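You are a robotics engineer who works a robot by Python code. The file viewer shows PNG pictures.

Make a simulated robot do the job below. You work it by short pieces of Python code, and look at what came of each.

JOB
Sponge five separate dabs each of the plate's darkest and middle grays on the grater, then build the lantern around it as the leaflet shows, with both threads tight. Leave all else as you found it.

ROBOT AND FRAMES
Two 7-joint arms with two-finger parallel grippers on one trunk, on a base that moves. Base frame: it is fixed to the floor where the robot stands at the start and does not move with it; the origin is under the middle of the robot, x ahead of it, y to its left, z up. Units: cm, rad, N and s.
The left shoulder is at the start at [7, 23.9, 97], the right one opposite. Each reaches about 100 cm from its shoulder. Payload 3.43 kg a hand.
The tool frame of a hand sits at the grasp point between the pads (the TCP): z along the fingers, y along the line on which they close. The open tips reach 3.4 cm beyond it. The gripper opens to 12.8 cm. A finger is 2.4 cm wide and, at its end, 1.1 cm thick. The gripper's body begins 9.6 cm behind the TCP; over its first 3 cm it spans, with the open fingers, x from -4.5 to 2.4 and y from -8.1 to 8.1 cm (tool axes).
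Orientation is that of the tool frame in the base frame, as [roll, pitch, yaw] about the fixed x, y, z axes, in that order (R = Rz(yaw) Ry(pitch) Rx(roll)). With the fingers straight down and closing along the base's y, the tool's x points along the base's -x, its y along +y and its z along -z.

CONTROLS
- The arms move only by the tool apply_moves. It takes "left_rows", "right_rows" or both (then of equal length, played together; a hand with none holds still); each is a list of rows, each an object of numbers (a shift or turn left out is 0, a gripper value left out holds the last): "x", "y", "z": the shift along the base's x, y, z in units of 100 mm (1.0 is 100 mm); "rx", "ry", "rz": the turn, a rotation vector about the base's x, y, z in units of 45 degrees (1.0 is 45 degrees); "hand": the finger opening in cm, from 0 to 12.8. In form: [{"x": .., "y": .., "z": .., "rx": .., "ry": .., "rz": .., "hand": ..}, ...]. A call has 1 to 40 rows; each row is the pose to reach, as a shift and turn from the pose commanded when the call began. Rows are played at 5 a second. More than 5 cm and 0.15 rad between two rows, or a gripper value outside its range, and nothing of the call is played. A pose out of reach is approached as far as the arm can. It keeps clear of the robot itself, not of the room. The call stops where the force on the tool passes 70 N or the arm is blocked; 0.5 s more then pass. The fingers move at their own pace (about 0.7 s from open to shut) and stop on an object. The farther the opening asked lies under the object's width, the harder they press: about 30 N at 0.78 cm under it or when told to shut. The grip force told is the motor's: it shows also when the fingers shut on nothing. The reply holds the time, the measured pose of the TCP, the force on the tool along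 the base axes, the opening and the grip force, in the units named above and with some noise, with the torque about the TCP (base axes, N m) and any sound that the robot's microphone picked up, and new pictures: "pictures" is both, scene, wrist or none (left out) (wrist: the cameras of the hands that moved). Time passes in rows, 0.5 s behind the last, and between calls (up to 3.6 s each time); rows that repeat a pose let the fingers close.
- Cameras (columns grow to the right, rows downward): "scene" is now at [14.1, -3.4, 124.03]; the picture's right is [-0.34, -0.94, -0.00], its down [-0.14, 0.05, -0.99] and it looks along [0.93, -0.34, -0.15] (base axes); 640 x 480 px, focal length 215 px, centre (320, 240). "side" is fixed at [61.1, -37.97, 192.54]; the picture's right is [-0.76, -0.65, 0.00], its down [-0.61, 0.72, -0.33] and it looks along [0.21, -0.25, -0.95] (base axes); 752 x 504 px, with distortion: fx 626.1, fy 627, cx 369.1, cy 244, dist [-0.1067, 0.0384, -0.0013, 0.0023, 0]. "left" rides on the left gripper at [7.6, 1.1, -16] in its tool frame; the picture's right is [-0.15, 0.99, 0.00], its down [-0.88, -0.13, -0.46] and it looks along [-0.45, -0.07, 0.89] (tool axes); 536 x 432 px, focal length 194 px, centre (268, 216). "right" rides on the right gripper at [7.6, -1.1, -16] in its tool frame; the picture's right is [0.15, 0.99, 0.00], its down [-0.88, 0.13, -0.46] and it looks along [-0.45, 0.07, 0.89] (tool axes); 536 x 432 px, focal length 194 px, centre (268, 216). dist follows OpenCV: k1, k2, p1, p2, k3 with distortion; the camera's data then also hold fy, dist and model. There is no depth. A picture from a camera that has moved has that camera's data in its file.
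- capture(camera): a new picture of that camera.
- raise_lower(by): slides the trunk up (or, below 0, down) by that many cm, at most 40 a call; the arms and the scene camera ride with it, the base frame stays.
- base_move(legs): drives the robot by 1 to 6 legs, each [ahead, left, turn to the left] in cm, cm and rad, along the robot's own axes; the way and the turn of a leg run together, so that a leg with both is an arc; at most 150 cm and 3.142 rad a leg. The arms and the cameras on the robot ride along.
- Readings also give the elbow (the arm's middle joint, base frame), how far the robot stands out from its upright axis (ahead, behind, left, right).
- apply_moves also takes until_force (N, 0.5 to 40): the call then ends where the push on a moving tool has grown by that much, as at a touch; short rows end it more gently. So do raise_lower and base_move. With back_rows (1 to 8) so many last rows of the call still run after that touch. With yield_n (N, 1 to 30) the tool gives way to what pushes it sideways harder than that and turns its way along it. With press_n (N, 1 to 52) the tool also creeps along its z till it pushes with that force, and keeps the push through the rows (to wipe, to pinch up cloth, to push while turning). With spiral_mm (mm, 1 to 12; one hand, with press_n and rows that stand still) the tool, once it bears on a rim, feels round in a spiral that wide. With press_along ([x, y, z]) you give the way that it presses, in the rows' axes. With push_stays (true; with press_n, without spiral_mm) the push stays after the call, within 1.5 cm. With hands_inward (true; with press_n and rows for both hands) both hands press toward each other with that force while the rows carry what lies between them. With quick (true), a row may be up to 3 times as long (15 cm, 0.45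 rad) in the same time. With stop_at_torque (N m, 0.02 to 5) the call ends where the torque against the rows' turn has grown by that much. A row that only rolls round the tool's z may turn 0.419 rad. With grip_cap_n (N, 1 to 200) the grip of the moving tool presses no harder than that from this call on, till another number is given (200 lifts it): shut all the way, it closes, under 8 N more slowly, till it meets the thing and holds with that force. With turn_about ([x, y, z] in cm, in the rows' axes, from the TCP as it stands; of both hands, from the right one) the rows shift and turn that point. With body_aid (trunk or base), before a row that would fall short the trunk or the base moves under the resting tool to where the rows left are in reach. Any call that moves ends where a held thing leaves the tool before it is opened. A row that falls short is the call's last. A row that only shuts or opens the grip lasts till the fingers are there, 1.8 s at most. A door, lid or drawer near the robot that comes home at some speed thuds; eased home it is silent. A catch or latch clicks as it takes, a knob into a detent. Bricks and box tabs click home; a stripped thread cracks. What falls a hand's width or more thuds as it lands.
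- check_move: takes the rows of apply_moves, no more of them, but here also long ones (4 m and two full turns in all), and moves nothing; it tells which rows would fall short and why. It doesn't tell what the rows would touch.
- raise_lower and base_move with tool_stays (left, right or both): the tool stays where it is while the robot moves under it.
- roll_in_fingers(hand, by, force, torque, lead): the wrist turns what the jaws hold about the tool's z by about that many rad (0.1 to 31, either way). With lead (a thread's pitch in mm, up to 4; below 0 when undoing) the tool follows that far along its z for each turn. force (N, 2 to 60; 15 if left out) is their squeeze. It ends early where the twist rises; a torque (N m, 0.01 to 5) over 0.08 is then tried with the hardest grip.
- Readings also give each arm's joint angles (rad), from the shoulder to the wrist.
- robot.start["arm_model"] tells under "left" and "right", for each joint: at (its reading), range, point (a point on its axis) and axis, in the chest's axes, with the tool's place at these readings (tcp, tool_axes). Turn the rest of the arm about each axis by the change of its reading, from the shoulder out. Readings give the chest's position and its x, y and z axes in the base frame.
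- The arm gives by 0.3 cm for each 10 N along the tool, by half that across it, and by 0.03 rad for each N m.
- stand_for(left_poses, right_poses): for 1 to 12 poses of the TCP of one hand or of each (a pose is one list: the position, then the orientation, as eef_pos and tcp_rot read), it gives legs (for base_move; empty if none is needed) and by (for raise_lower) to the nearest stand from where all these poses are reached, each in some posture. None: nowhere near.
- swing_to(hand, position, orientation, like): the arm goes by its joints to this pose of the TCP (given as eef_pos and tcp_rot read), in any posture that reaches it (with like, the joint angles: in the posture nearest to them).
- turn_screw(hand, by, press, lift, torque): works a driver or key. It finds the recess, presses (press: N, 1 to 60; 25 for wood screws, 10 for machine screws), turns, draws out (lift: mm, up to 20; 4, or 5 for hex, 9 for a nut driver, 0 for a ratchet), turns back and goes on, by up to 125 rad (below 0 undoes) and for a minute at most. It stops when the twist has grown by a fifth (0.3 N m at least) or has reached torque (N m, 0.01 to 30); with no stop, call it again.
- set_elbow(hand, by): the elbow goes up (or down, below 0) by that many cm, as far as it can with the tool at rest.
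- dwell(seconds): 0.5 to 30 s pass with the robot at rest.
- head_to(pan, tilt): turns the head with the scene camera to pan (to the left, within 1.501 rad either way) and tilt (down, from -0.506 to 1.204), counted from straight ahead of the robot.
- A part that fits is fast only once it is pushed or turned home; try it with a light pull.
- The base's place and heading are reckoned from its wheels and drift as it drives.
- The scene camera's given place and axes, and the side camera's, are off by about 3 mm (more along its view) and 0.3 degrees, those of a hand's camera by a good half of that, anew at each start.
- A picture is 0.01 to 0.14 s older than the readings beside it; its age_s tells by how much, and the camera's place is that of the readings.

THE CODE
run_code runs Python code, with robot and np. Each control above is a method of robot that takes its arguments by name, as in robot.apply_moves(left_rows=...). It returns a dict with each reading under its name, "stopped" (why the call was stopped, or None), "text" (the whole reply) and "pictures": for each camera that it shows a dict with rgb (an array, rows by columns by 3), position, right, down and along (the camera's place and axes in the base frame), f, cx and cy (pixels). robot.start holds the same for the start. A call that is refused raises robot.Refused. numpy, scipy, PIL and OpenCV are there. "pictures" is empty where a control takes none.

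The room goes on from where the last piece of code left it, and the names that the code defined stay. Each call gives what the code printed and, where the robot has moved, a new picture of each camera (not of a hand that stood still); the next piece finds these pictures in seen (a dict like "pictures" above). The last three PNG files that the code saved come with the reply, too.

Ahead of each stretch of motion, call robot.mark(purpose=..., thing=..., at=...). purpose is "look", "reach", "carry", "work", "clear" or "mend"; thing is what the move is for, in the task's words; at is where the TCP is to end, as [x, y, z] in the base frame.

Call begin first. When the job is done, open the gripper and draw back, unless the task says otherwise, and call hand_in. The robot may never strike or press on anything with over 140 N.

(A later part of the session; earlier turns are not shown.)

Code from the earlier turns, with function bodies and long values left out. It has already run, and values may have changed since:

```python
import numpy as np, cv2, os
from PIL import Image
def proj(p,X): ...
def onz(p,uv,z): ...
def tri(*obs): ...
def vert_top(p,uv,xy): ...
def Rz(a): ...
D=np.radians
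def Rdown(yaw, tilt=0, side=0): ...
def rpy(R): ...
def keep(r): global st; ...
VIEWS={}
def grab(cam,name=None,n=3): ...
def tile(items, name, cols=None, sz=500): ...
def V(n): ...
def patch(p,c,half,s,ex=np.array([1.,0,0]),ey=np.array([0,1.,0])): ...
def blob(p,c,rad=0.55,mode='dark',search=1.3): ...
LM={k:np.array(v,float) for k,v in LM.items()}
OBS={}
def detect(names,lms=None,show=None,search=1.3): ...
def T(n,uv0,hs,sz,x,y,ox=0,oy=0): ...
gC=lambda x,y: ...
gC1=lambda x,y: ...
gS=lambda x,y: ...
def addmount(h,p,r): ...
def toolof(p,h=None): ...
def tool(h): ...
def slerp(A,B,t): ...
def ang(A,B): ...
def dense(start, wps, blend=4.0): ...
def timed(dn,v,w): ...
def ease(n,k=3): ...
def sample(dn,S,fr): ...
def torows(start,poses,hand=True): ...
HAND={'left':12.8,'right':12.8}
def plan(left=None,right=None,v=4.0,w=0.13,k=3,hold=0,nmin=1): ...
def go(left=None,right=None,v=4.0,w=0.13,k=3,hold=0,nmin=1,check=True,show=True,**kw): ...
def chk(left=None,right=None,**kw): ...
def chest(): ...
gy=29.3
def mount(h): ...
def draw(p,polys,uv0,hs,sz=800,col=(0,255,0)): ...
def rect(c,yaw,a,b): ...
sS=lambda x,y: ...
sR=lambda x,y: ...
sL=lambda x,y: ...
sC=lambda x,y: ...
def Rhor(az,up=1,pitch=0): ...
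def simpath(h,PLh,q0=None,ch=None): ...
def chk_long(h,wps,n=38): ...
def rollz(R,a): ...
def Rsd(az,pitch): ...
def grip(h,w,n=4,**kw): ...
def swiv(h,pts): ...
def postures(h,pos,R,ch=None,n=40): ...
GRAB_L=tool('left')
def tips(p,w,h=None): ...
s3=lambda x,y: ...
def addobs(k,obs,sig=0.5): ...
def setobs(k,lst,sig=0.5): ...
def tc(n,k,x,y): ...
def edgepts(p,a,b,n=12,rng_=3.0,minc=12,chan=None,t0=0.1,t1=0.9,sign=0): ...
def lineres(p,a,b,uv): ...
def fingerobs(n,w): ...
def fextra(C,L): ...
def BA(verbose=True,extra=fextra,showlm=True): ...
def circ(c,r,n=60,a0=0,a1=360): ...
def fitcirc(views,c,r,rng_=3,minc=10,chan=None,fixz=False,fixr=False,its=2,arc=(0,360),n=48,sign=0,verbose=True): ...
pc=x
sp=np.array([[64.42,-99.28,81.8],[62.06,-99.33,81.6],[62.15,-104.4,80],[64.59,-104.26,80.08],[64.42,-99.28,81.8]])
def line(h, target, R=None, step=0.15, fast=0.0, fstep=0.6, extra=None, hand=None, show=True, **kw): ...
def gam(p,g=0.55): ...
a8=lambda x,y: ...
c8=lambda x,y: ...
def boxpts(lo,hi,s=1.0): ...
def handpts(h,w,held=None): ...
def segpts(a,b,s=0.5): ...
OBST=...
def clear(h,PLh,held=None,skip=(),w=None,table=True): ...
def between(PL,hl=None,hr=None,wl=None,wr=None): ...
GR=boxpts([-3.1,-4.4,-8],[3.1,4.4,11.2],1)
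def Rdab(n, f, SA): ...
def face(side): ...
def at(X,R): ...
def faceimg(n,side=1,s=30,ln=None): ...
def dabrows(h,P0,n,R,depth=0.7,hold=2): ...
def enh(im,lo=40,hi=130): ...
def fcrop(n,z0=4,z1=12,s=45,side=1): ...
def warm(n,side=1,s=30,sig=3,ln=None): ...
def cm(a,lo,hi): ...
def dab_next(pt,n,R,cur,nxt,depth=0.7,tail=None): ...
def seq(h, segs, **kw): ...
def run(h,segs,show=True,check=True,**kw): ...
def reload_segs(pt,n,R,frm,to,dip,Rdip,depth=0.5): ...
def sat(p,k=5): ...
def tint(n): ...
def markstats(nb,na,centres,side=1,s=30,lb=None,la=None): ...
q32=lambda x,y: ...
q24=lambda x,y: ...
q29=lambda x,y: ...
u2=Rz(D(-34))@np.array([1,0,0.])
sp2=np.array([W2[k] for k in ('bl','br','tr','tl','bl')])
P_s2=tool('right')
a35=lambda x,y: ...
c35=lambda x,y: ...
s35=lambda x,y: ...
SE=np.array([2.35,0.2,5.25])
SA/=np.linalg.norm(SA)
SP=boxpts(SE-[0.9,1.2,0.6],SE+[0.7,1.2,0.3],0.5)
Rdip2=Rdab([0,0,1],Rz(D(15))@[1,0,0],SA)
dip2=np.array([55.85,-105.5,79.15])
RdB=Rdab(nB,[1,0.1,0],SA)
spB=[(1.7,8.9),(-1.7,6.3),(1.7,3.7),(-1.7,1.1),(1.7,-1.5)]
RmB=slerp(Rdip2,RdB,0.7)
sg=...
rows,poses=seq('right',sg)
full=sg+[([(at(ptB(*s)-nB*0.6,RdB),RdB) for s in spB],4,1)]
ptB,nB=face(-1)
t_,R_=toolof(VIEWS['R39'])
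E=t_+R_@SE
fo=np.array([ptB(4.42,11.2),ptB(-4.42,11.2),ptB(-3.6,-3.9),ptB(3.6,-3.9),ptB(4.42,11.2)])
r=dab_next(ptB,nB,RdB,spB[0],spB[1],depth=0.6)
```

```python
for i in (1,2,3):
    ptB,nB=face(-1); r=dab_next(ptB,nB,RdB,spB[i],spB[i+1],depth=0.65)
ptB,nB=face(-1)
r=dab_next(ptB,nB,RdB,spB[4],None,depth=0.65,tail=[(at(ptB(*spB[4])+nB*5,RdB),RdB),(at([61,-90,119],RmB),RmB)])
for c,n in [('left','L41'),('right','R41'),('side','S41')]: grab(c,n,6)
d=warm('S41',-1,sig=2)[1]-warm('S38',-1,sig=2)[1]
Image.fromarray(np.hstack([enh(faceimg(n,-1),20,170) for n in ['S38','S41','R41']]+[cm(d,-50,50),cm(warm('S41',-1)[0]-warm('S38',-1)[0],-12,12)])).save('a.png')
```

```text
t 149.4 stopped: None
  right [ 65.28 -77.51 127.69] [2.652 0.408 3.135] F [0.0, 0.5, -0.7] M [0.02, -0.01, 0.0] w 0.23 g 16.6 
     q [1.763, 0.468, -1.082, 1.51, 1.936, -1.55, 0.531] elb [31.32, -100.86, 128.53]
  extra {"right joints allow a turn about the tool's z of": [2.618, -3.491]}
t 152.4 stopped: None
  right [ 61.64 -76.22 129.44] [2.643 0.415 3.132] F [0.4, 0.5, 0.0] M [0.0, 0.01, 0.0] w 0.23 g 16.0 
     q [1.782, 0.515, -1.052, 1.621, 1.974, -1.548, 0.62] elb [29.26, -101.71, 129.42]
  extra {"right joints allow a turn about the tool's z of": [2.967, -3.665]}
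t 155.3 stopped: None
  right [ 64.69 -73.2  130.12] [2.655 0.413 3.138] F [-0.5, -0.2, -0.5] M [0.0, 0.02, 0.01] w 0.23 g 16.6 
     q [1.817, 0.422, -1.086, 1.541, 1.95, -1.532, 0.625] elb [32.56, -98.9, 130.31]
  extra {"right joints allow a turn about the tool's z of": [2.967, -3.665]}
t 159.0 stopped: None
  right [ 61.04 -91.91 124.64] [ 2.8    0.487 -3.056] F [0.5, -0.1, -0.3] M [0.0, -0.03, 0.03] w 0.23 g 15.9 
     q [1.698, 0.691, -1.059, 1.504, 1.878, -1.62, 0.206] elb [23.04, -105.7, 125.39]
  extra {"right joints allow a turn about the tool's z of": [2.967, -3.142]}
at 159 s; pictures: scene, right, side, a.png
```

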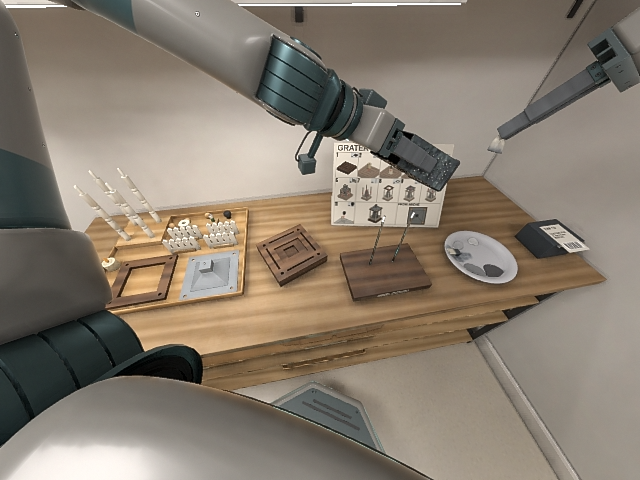

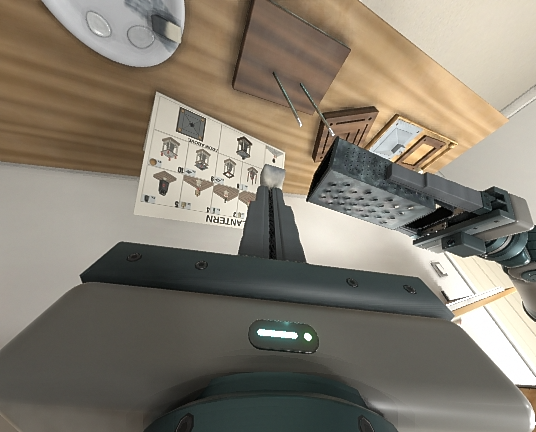

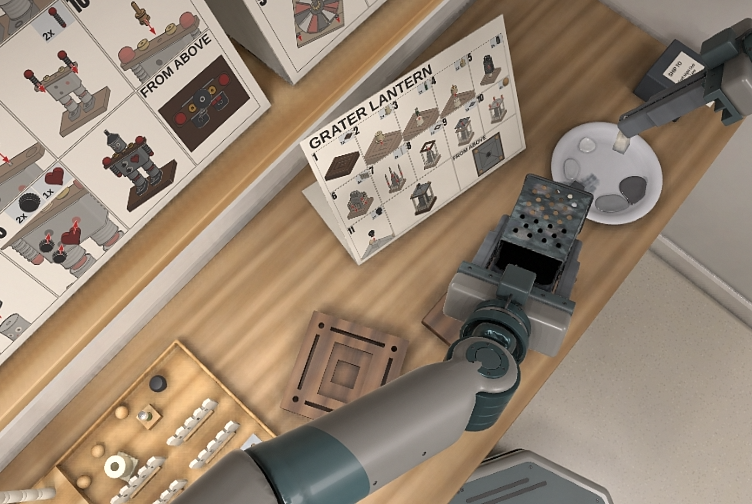

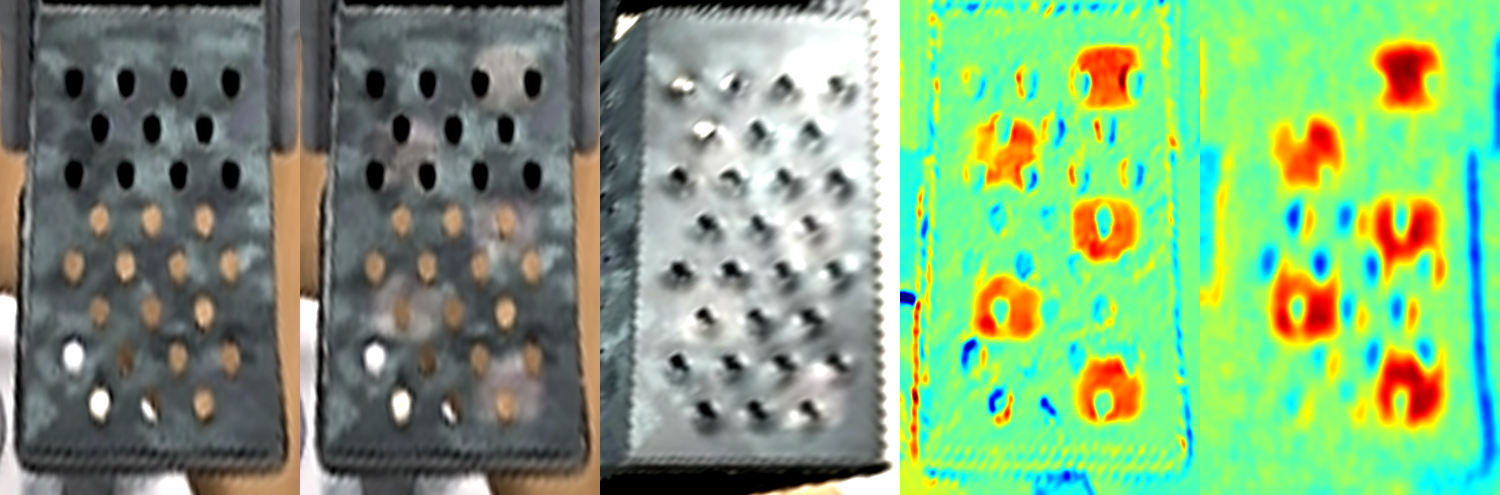

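```python
put2=P_s2[0]+[0,0,0.25]; Rput2=P_s2[1]
gput=GRAB_L[0].copy(); Rg=Rdown(gy)
lw=[((70,-60,116),slerp(tool('left')[1],Rdown(15),0.45),None,8),((78,-50,101),Rdown(20),None,6),(gput+[-1,0,3.5],Rg),(gput+[0,0,1.0],Rg)]
rw=[((56,-103,105),Rdown(70,12),None,8),(put2+[0,0,6],slerp(Rdown(70,12),Rput2,0.85)),(put2+[0,0,1.2],Rput2)]
PL=chk(left=lw,right=rw,w=0.145)
cl=clear('left',PL['left'],GR,w=8.1); print(cl,clear('right',PL['right'],SP),between(PL,GR,SP,8.1))
assert cl.get('shelf',(10,))[0]>3 and cl.get('rods',(10,))[0]>3
robot.mark(purpose='carry',thing='grater, to stand; middle sponge, back to the plate',at=gput.tolist())
r=go(left=lw,right=rw,w=0.145)
grab('left','L42'); grab('right','R42')
```

```text
20 every row is in reach
{'rods': (5.0, 4), 'shelf': (5.7, 12), 'table': (1.0, 19), 'wall': (2.9, 19)} {'table': (1.9, 19)} (7.9, 0)
rows 20
t 163.7 stopped: None
  left [ 97.26 -47.34  91.56] [ 3.14   0.004 -2.631] F [-0.5, -0.1, -0.8] M [-0.01, 0.02, -0.01] w 8.1 g 30.1 
     q [1.78, 0.686, -2.124, 1.178, -1.253, 1.253, -1.676] elb [75.13, -22.59, 125.14]
  right [  51.32 -103.17   85.9 ] [-3.141 -0.33  -0.586] F [0.1, -0.5, -0.3] M [-0.05, -0.03, -0.01] w 0.23 g 16.4 
     q [1.237, 0.955, -1.417, 1.897, 1.07, -1.33, -2.138] elb [12.15, -107.96, 110.97]
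  extra {"left joints allow a turn about the tool's z of": [1.222, -4.712], "right joints allow a turn about the tool's z of": [5.76, -0.873]}
at 164 s; pictures: scene, right, left, side
```

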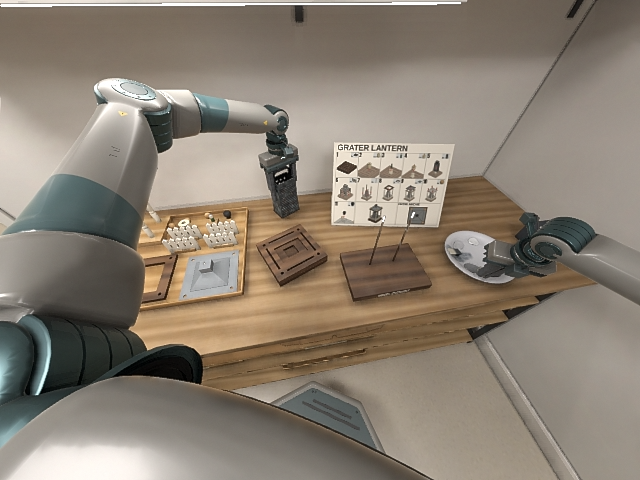

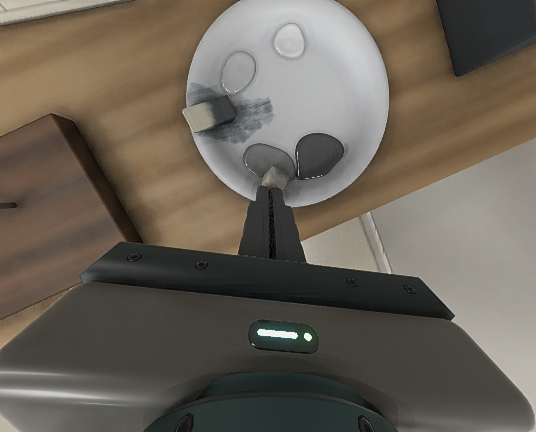

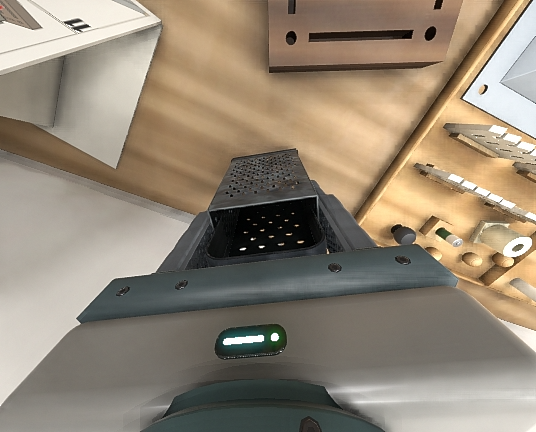

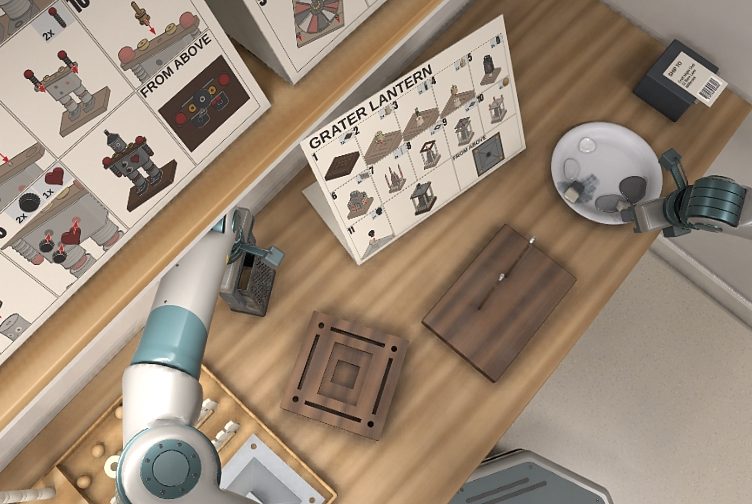

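```python
r=run('right',[([(put2+u2*0.15,Rput2)],0.4,1)],show=False)
robot.mark(purpose='clear',thing='middle sponge',at=(put2+[0,0,5]).tolist())
r=keep(robot.apply_moves(right_rows=[{'hand':w} for w in (0.6,1.0,1.4,1.8,2.2,2.6,3.0,3.4,4.0)])); HAND['right']=4.0
grab('right','R43')
r=run('right',[([(put2+[0,0,5],None)],1.8,2)],show=False)
grab('right','R44'); p=V('R44')
Image.fromarray(draw(p,[sp,sp2,circ(pc[:3],pc[3])],proj(p,[57,-105,81]),80,1000)).save('a.png')
robot.mark(purpose='carry',thing='grater, to stand on the table',at=gput.tolist())
r=line('left',gput+[0,0,-0.15],Rg,step=0.12,fast=0.6,until_force=2.5)
```

```text
rows 6
t 170.1 stopped: None
  left [ 97.33 -47.56  90.35] [-3.138 -0.002 -2.631] F [0.2, -0.3, 0.1] M [0.08, 0.0, -0.02] w 8.1 g 30.4 
     q [1.758, 0.684, -2.119, 1.169, -1.255, 1.236, -1.679] elb [75.75, -22.74, 124.33]
  extra {"left joints allow a turn about the tool's z of": [1.222, -4.712]}
   tool [ 97.379 -47.617  90.466]
at 170 s; pictures: scene, right, left, side, a.png
```

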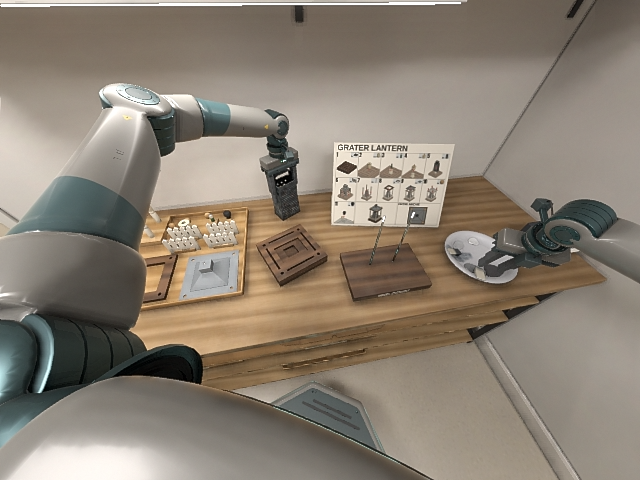

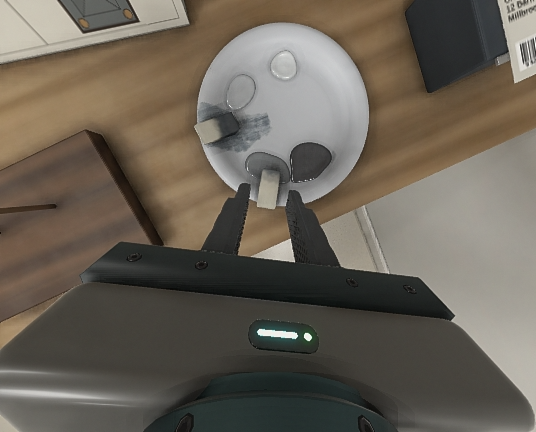

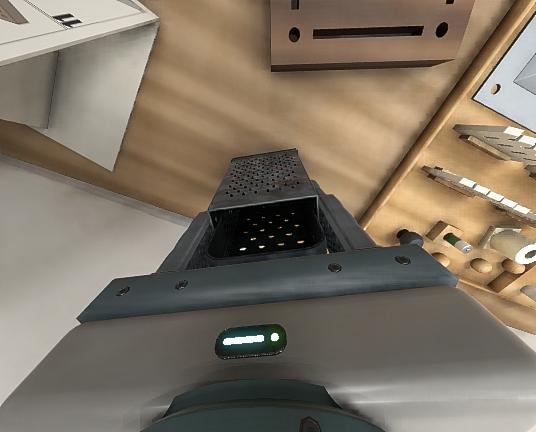

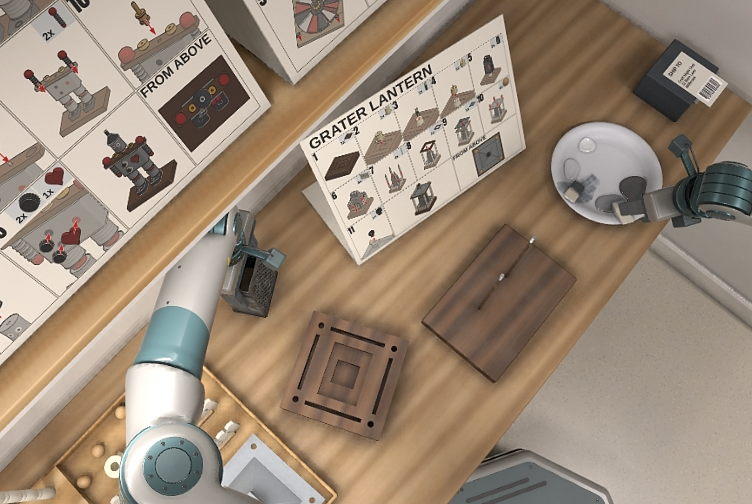

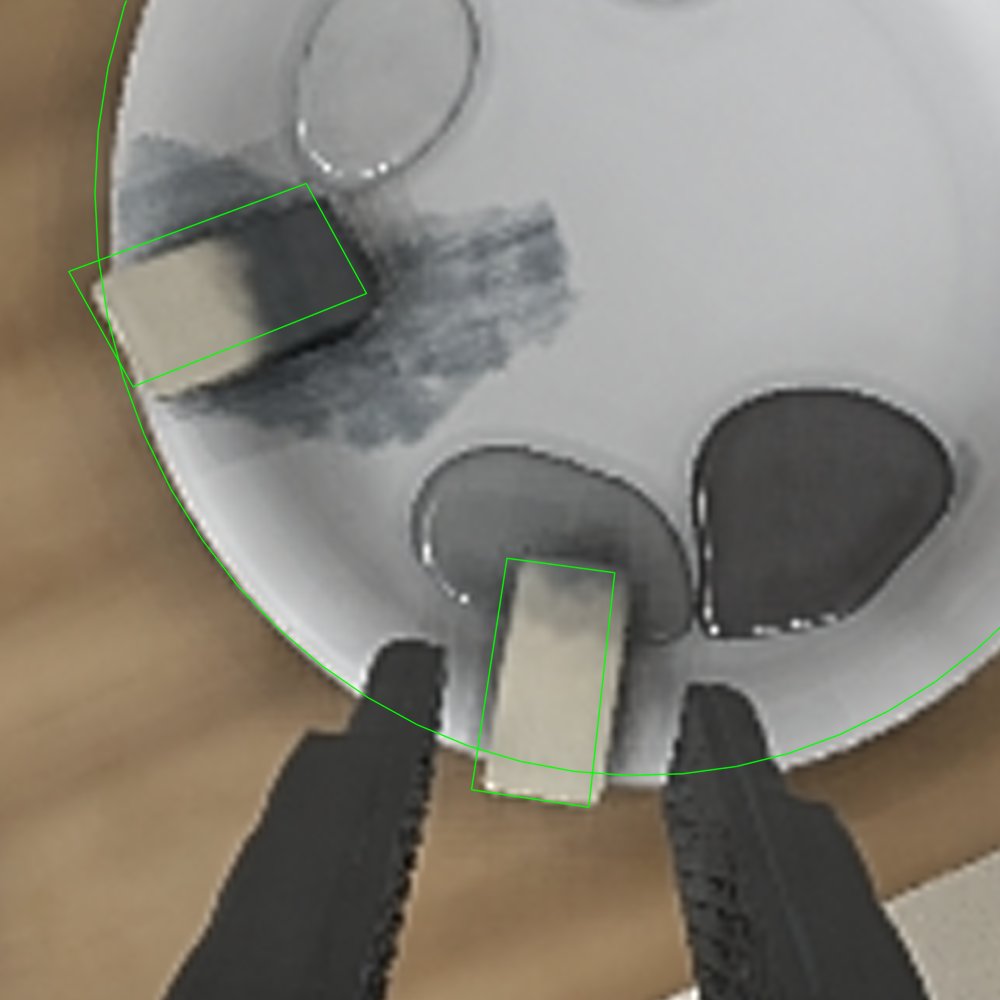

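```python
grab('left','L45'); GRAB_L2=tool('left')
detect(['L4','L42','L45','C30','C35','R39','R41','S17'],show='c.png')
tile([(V(n),proj(V(n),[94.5,-13,82]),hs) for n,hs in [('S0',55),('L45',75),('L42',75),('L3',60),('L1',40),('C30',30)]],'a.png',3,530)
tile([(V(n),proj(V(n),[80,14.5,82]),hs) for n,hs in [('C0',18),('C30',18),('C35',18)]]+[(V(n),proj(V(n),[95,8,92]),hs) for n,hs in [('C0',45),('C30',50),('L3',70)]],'b.png',3,530);
```

```text
at 170 s; pictures: a.png, b.png
```

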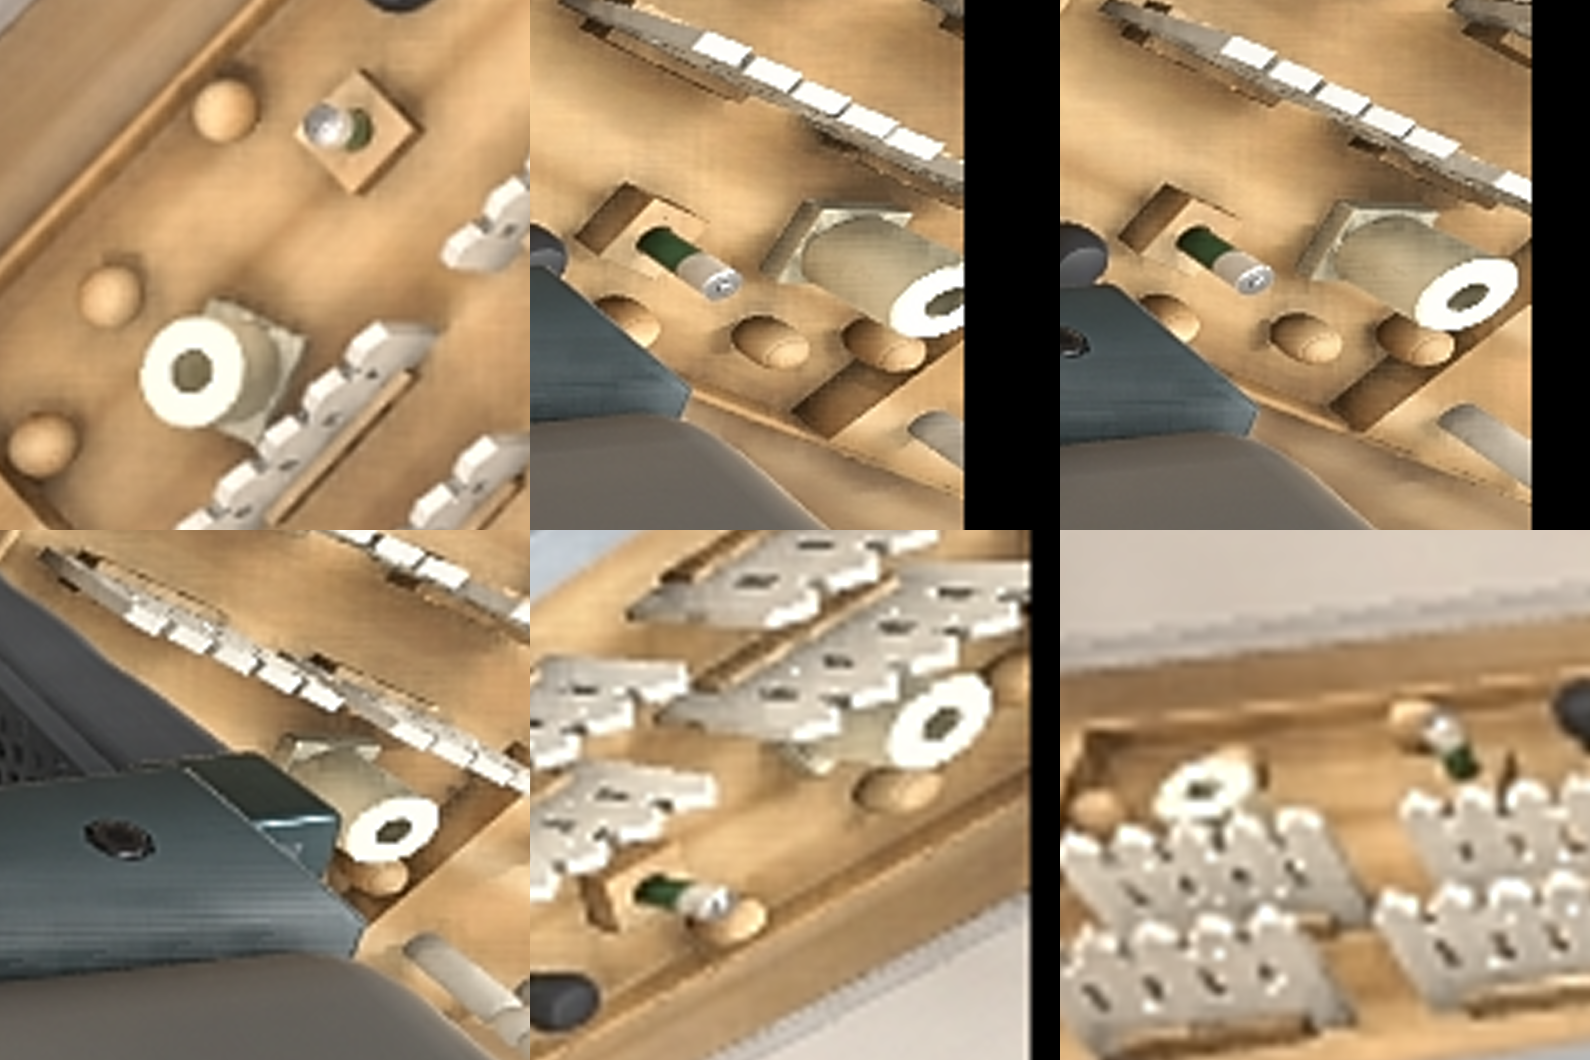

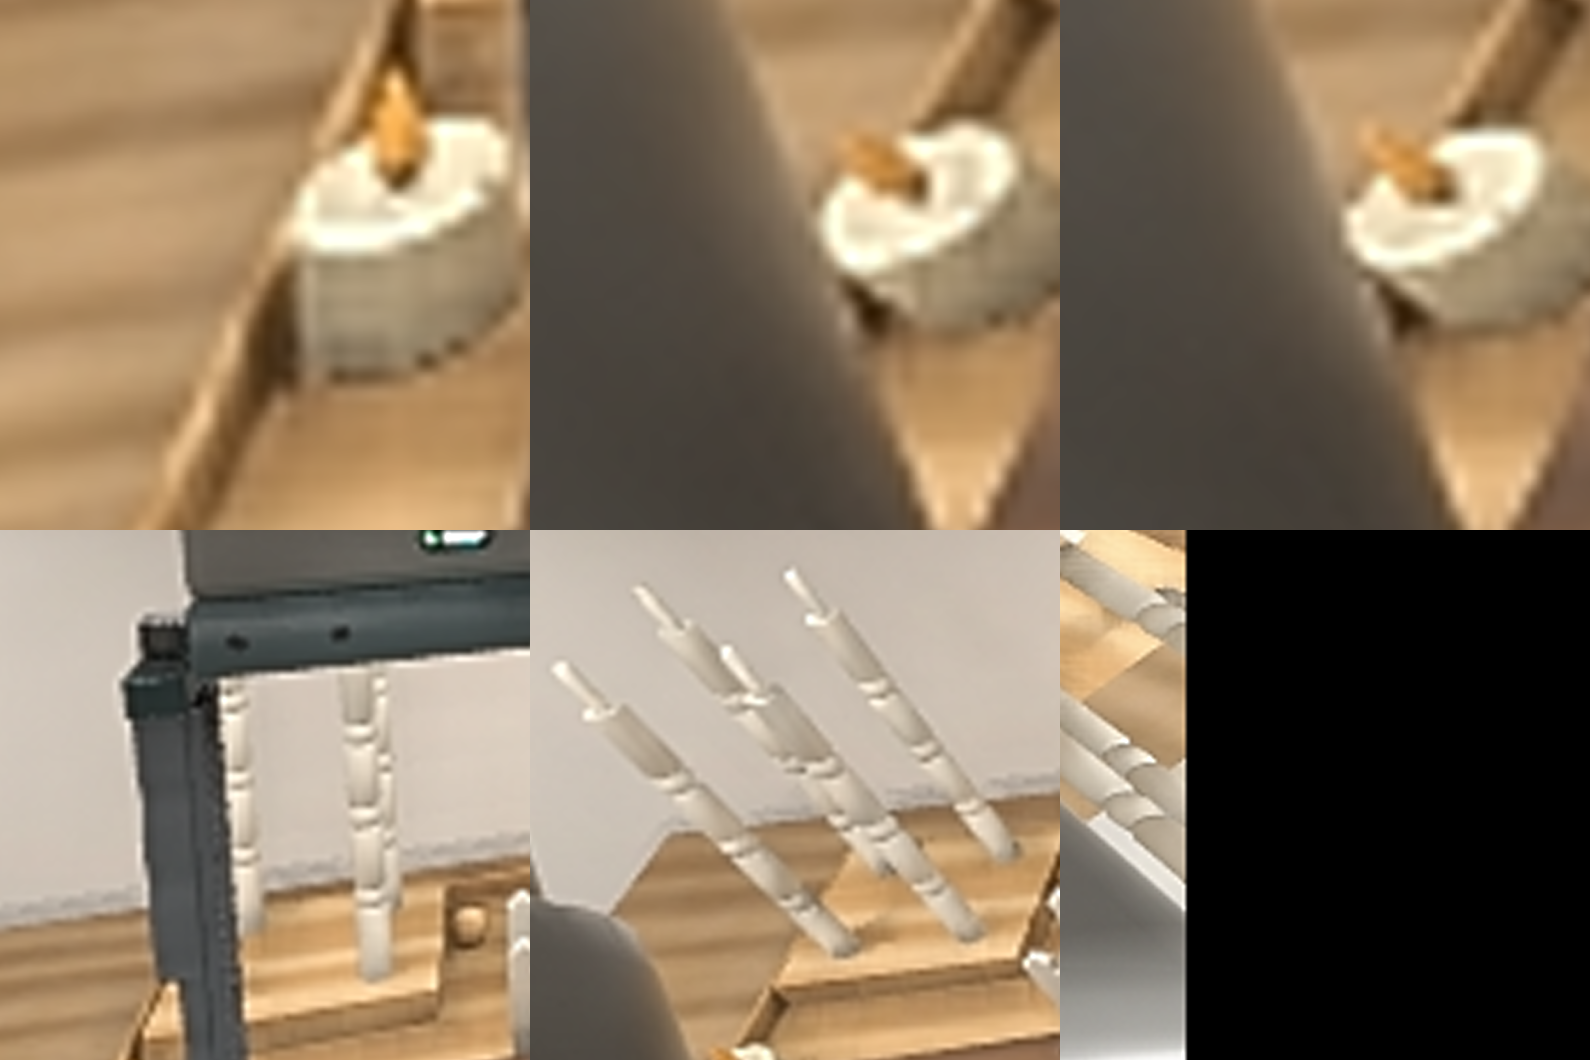

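```python
detect(['L4','L42','L45','C30','C35','R39','R41','S17'],['bF','bL','bN','bR','rFR','rNR','rFL','rNL','fFR','fNR','fFL','fNL'],show='a.png')
print([(k) for k in OBS if k[0] in ('R39','R41')])
```

```text
[('R39', 'bN'), ('R41', 'bF'), ('R41', 'bL'), ('R41', 'bN'), ('R41', 'bR'), ('R41', 'rNR'), ('R41', 'rNL'), ('R41', 'fNR'), ('R41', 'fFL'), ('R41', 'fNL')]
at 170 s; pictures: a.png
```

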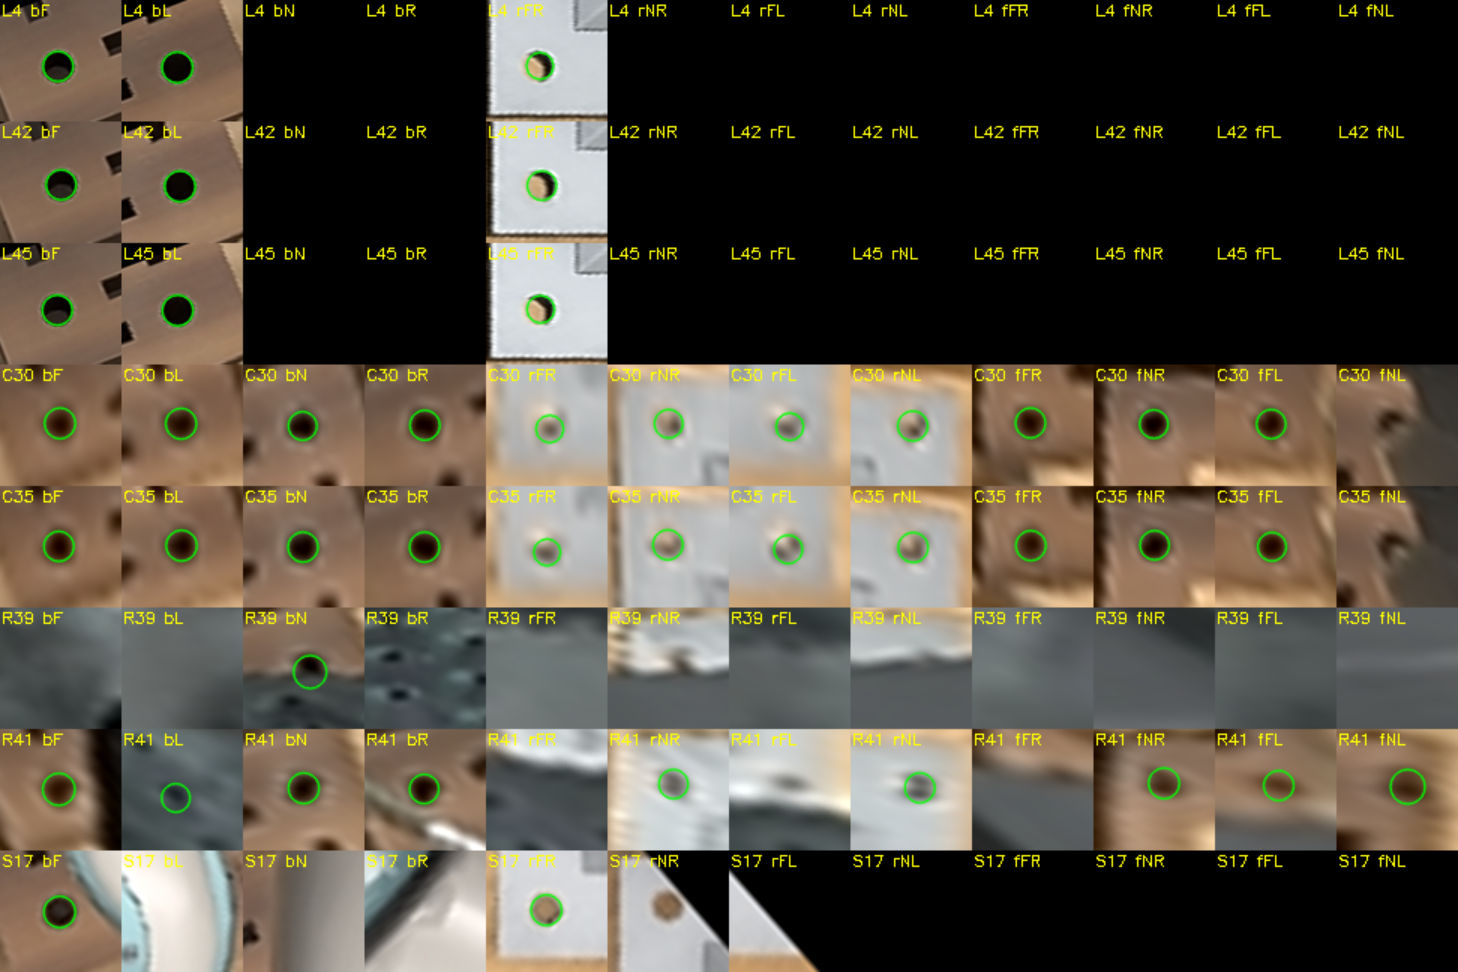

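```python
for k in [('R39','bN'),('R41','bL'),('R41','fFL'),('S17','bF'),('S17','rFR')]: OBS.pop(k,None)
for k in list(OBS):
    if k[0]=='L42': OBS.pop(k)
BA()
x=fitcirc([V(n) for n in ['S0','L42','L3','L1']],[92.9,-8.6,85.5],1.9,rng_=4,minc=15,its=3); CB=x
x=fitcirc([V(n) for n in ['S0','L42','L3','L1']],CB[:3],0.72,rng_=2.5,minc=15,its=3)
cc=proj(V('L42'),[94.5,-13,82]); 
b42=lambda x,y:T('L42',cc,75,530,x,y,1060,0); bS0=lambda x,y:T('S0',proj(V('S0'),[94.5,-13,82]),55,530,x,y); bL1=lambda x,y:T('L1',proj(V('L1'),[94.5,-13,82]),40,530,x,y,530,530)
print('batt top',tri(b42(1255,278),bS0(322,126),bL1(712,903)))
p0=lambda x,y:T('C0',proj(V('C0'),[95,8,92]),45,530,x,y,0,530); p30=lambda x,y:T('C30',proj(V('C30'),[95,8,92]),50,530,x,y,530,530)
Fp=tri(p0(374,975),p30(968,932)); print('post NR foot',Fp)
for nm,f,s_,t_ in [('NR',(968,932),(760,692),(727,650)),('NL',(843,948),(601,712),(560,665)),('FR',(1006,853),(822,617),(791,573)),('FL',(880,866),(675,628),(641,589))]:
    F=onz(*p30(*f),Fp[0][2]); print(nm,F,vert_top(*p30(*s_),F[:2]),vert_top(*p30(*t_),F[:2]))
```

```text
cost 96.73234719439655 457
left [ 0.167 -0.017  0.282] [-0.142 -0.065  0.118]
right [-0.135  0.195  0.08 ] [ 0.339  0.143 -0.21 ]
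scene [ 0.231 -0.035  0.667] [ 0.174 -0.099 -0.245]
side [-0.179 -0.067  0.139] [ 0.149 -0.234  0.056]
st0 [-0.108 -0.565 -0.007] []
st1 [-0.05   0.163 -0.003] []
fing [ 0.017 -0.     0.   ] []
bF [ 83.018 -50.207  82.35 ]
bL [ 77.912 -37.607  82.333]
bN [ 65.259 -42.756  82.378]
bR [ 70.391 -55.347  82.378]
fFL [80.28   7.693 80.537]
fFR [80.32  -5.931 80.547]
fNL [66.664  7.768 80.552]
fNR [66.571 -5.945 80.545]
leafBL [ 85.763 -63.771  79.026]
leafBR [  75.885 -104.634   79.269]
light [  66.653 -106.838   79.107]
pdark [  54.324 -111.257   78.657]
rFL [ 78.554 -13.041  79.813]
rFR [ 78.458 -26.725  79.811]
rNL [ 64.83  -13.091  79.805]
rNR [ 64.864 -26.663  79.804]
s1 [ 64.432 -99.288  81.761]
s2 [ 62.067 -99.351  81.514]
s3 [  50.736 -103.338   82.226]
white [  66.909 -113.411   79.332]
C0 13 mean [ 0.105 -0.074] rms 0.19
C1 6 mean [0.054 0.132] rms 0.22
C2 11 mean [0.081 0.103] rms 0.18
C3 10 mean [0.032 0.045] rms 0.15
C30 11 mean [ 0.014 -0.006] rms 0.12
C35 11 mean [-0.02   0.037] rms 0.11
L0 5 mean [ 0.28  -0.293] rms 0.35
L1 7 mean [ 0.32  -0.236] rms 0.37
L2 13 mean [-0.301  0.258] rms 0.36
L3 7 mean [-0.435 -0.101] rms 0.41
L4 3 mean [ 0.671 -0.043] rms 0.51
L45 3 mean [ 0.755 -0.169] rms 0.56
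L5 3 mean [-2.055  1.953] rms 2.05
R0 1 mean [-0.337  0.008] rms 0.24
R1 5 mean [-0.182 -0.095] rms 0.19
R2 10 mean [ 0.351 -0.02 ] rms 0.36
R3 7 mean [-0.11  0.07] rms 0.18
R41 7 mean [-0.143 -0.075] rms 0.15
S0 13 mean [-0.025 -0.031] rms 0.22
[93.004 -9.001 85.607  1.264] [48, 22, 38, 45] 0.9370321987126546
[93.66  -8.026 85.094  0.888] [24, 32, 36, 33] 0.4365158836249185
batt top (array([ 95.69 , -18.281,  84.032]), [0.1, 0.1, 0.17])
post NR foot (array([91.455,  2.476, 81.489]), [0.11, 0.11])
NR [91.596  2.594 81.489] [ 91.634   2.546 101.402] [ 91.712   2.443 104.073]
NL [91.73  10.508 81.489] [ 91.661  10.584 101.235] [ 91.802  10.426 104.17 ]
FR [99.56   2.225 81.489] [ 99.54    2.254 101.236] [ 99.613   2.146 104.112]
FL [99.952 10.838 81.489] [100.18   10.548 101.156] [100.2    10.522 103.744]
at 170 s; pictures: none, as the robot has not moved
```

```python
for k in list(OBS):
    if k[0]=='L5': OBS.pop(k)
for i in range(4):
    r=keep(robot.dwell(seconds=0.5)); p=grab('left','tmp',2); t_,R_=toolof(p)
    b=blob(V('tmp'),LM['bF'],0.5); b2=blob(V('tmp'),LM['bL'],0.5)
    print(r['left_eef_pos'],np.array(r['left_tcp_rot']),'cam->',t_,rpy(R_).round(4),b[0].round(2),b[3].round(3),b2[3].round(3),p['age_s'],r['chest position'])
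```

```text
[97.33, -47.57, 90.34] [-3.14  -0.002 -2.631] cam-> [ 97.38  -47.637  90.45 ] [-3.14  -0.    -2.632] [293.98  34.26] [ 0.042 -0.07 ] [ 0.035 -0.045] 0.047 [14.76, -42.24, 119.41]
[97.33, -47.57, 90.34] [-3.14  -0.002 -2.631] cam-> [ 97.38  -47.637  90.45 ] [-3.14  -0.    -2.632] [293.97  34.28] [ 0.044 -0.071] [ 0.035 -0.047] 0.021 [14.76, -42.24, 119.41]
[97.33, -47.57, 90.34] [-3.14  -0.002 -2.631] cam-> [ 97.37  -47.629  90.46 ] [-3.14  -0.    -2.632] [293.96  34.28] [ 0.032 -0.063] [ 0.02  -0.034] 0.029 [14.76, -42.24, 119.41]
[97.33, -47.57, 90.34] [-3.14  -0.002 -2.631] cam-> [ 97.371 -47.63   90.46 ] [-3.14  -0.    -2.632] [293.97  34.27] [ 0.031 -0.064] [ 0.022 -0.037] 0.036 [14.76, -42.24, 119.41]
at 172 s; pictures: scene, side
```

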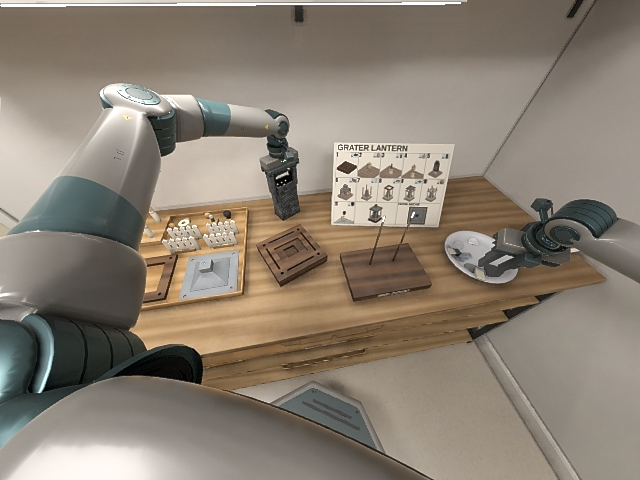

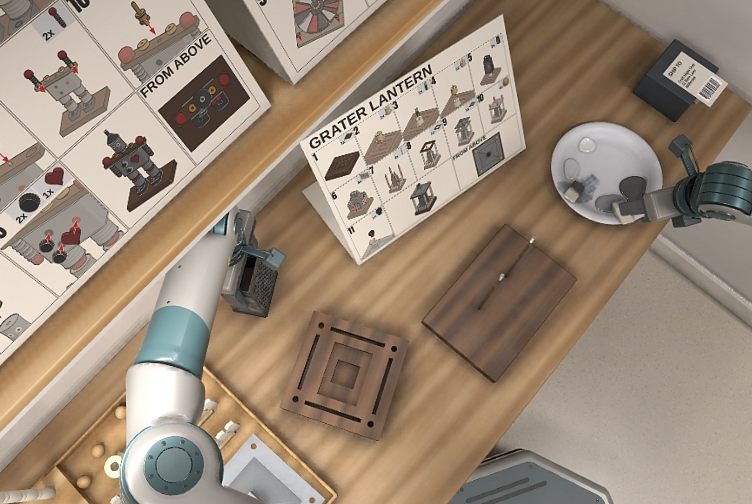

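```python
b3=lambda x,y:T('L3',proj(V('L3'),[94.5,-13,82]),60,530,x,y,0,530)
cbt,e=tri(bS0(192,372),b42(1467,297),b3(394,832),bL1(938,722)); print(cbt,e)
CB=fitcirc([V(n) for n in ['S0','L42','L3','L1']],cbt,1.9,rng_=2,minc=15,its=2)
bore=fitcirc([V(n) for n in ['S0','L42','L3','L1']],CB[:3],0.72,rng_=1.5,minc=15,its=2)
bc=np.mean([LM[k] for k in ('bF','bL','bN','bR')],0); d_=(LM['bF']-LM['bR'])+(LM['bL']-LM['bN']); byaw=np.degrees(np.arctan2(d_[1],d_[0])); print(bc,byaw,np.linalg.norm(d_)/2)
def orthoR(p,c,yaw,half,s,grid=1,name=None):
    ex=Rz(D(yaw))@np.array([-1.,0,0]); ey=Rz(D(yaw))@np.array([0,-1.,0])
    im=np.clip(patch(p,c,half,s,ex,ey)[0],0,255).astype(np.uint8).copy()
    if grid:
        ov=im.copy()
        for g_ in np.arange(-np.floor(half/grid)*grid,half+1e-6,grid):
            k=int(round((g_+half)*s)); col=(255,0,0) if abs(g_)<1e-6 else (0,255,255); cv2.line(ov,(k,0),(k,im.shape[0]),col,1); cv2.line(ov,(0,k),(im.shape[1],k),col,1)
        im=cv2.addWeighted(ov,.35,im,.65,0)
    if name: Image.fromarray(im).save(name)
    return im
Image.fromarray(np.hstack([orthoR(gam(V(n),0.8),bc,byaw,9.5,42) for n in ['S0','L3']])).save('a.png')
Image.fromarray(np.hstack([orthoR(V(n),[CB[0],CB[1],80.4],0,4.5,58) for n in ['S0','L42','L45']])).save('b.png')
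```

```text
[93.257 -9.269 84.199] [0.09, 0.01, 0.15, 0.13]
[93.327 -9.19  84.057  1.853] [48, 48, 48, 48] 0.18002196675144772
[93.329 -9.199 84.123  0.722] [48, 48, 48, 47] 0.15819968217116145
[ 74.145 -46.479  82.36 ] 22.145310633378568 13.646754027109504
at 172 s; pictures: a.png, b.png
```

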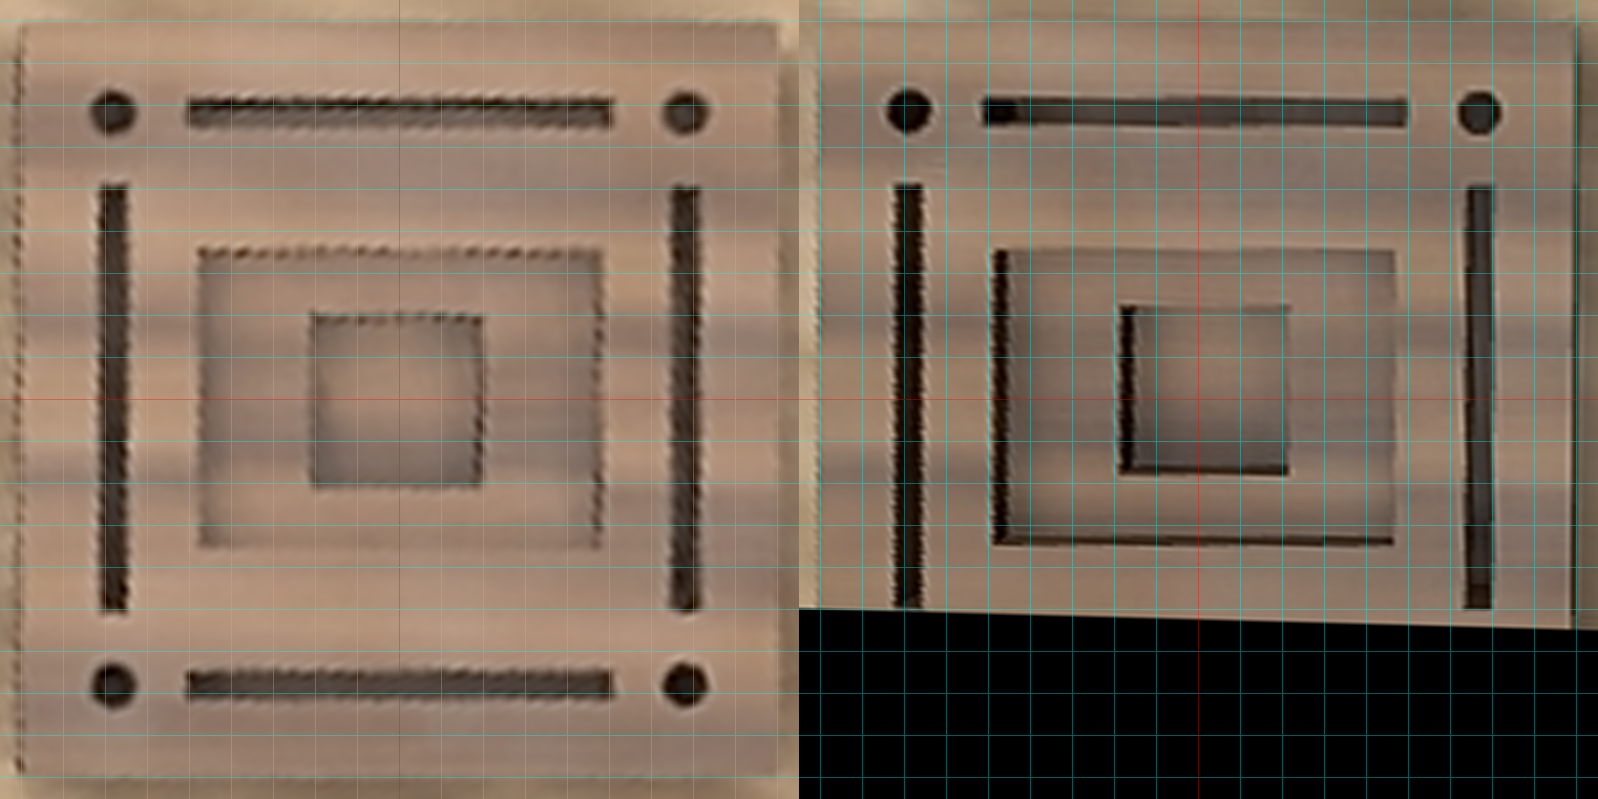

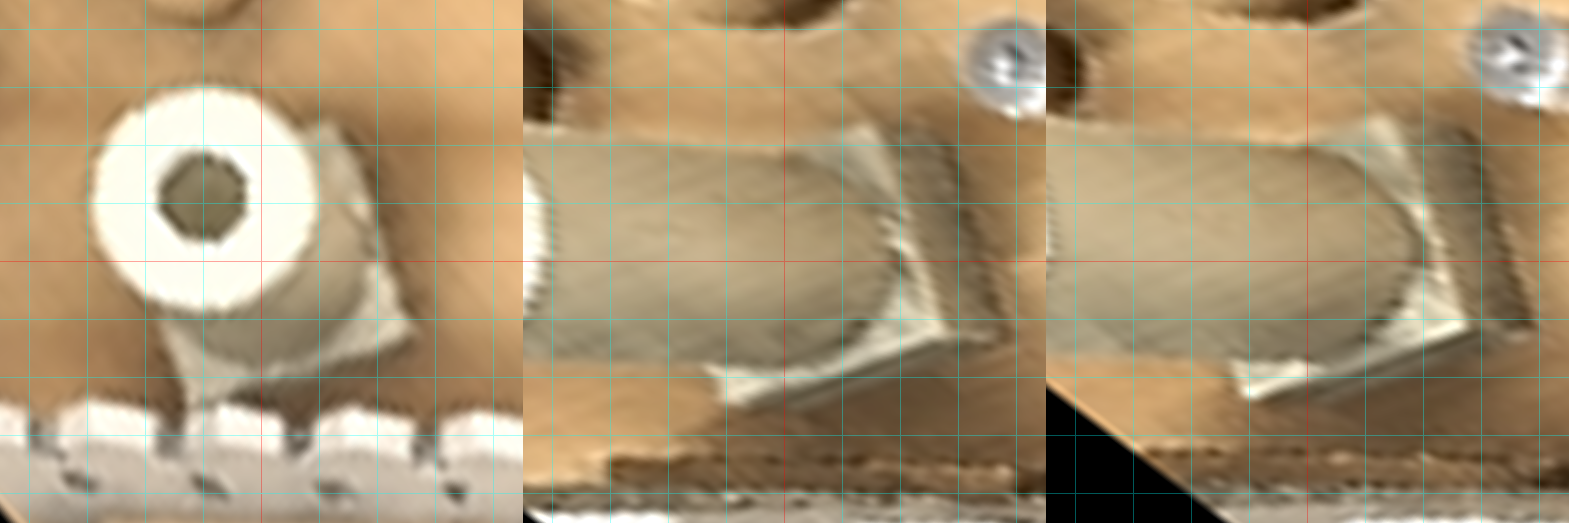

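```python
def cyl(c,r,z0,z1,s=0.6):
    return np.vstack([circ([c[0],c[1],z],r,max(6,int(6.3*r/s))) for z in np.arange(z0,z1+0.01,s)]+[np.array([[c[0],c[1],z1]])])
POST={'NR':(91.65,2.55),'NL':(91.75,10.55),'FR':(99.6,2.35),'FL':(99.8,10.45)}
for k,c_ in POST.items(): OBST['post'+k]=np.vstack([cyl(c_,0.9,81.5,101.3),cyl(c_,0.35,101.3,104.2)])
def obox(c,yaw,lo,hi,s=0.6): return boxpts(lo,hi,s)@Rz(D(yaw)).T+np.array([c[0],c[1],0])
def grater_pts(c,yaw,z0):
    return np.vstack([obox(c,yaw,[-3.1,-4.45,z0],[3.1,4.45,z0+5]),obox(c,yaw,[-2.9,-4.15,z0+5],[2.9,4.15,z0+10]),obox(c,yaw,[-2.7,-3.9,z0+10],[2.7,3.9,z0+15.2]),obox(c,yaw,[-1.3,-3.6,z0+15],[1.3,3.6,z0+19.2])])
OBST['grater']=grater_pts((97.45,-47.55),gy,79.1)
FEN={'FR':(88.45,-22.7),'FL':(88.7,-9.3),'NR':(82.8,-22.8),'NL':(83.0,-9.4)}
for k,c_ in FEN.items(): OBST['fence'+k]=obox(c_,-1,[-0.3,-5.05,79.4],[0.3,5.05,86])
OBST['base']=obox(bc,byaw,[-9,-9,79],[9,9,82.4],1.0)
hov=np.array([CB[0],CB[1],89.3])
t_,R_=tool('left')
lw=[(t_+[0,0,0.3],None,10.5,0),(t_+[-0.5,0,12.8],None,10.5,3),((94.5,-30,102),Rdown(12),7,6),(hov+[0,-1,5],Rdown(0),5.4),(hov,Rdown(0),5.4)]
Rsb=Rdown(35,58); psb=np.array([54.5,-58.5,93])
rw=[((48,-92,97),Rdown(90,20),6,8),(psb+[-5,-8,3],slerp(Rdown(90,20),Rsb,0.9),10,6),(psb,Rsb,12.8)]
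PL=chk(left=lw,right=rw)
print(clear('left',PL['left'][2:]),clear('right',PL['right']),between(PL))
```

```text
21 every row is in reach
{'wall': (2.9, 0), 'grater': (0.9, 5), 'shelf': (4.9, 3), 'fenceFR': (5.6, 17), 'fenceFL': (3.1, 18), 'postNR': (2.7, 18), 'postFR': (2.9, 18), 'fenceNL': (8.8, 18), 'table': (6.7, 18)} {'table': (7.1, 0), 'rods': (6.5, 18), 'welcome': (8.4, 20)} (50.2, 20)
at 172 s; pictures: scene, side
```

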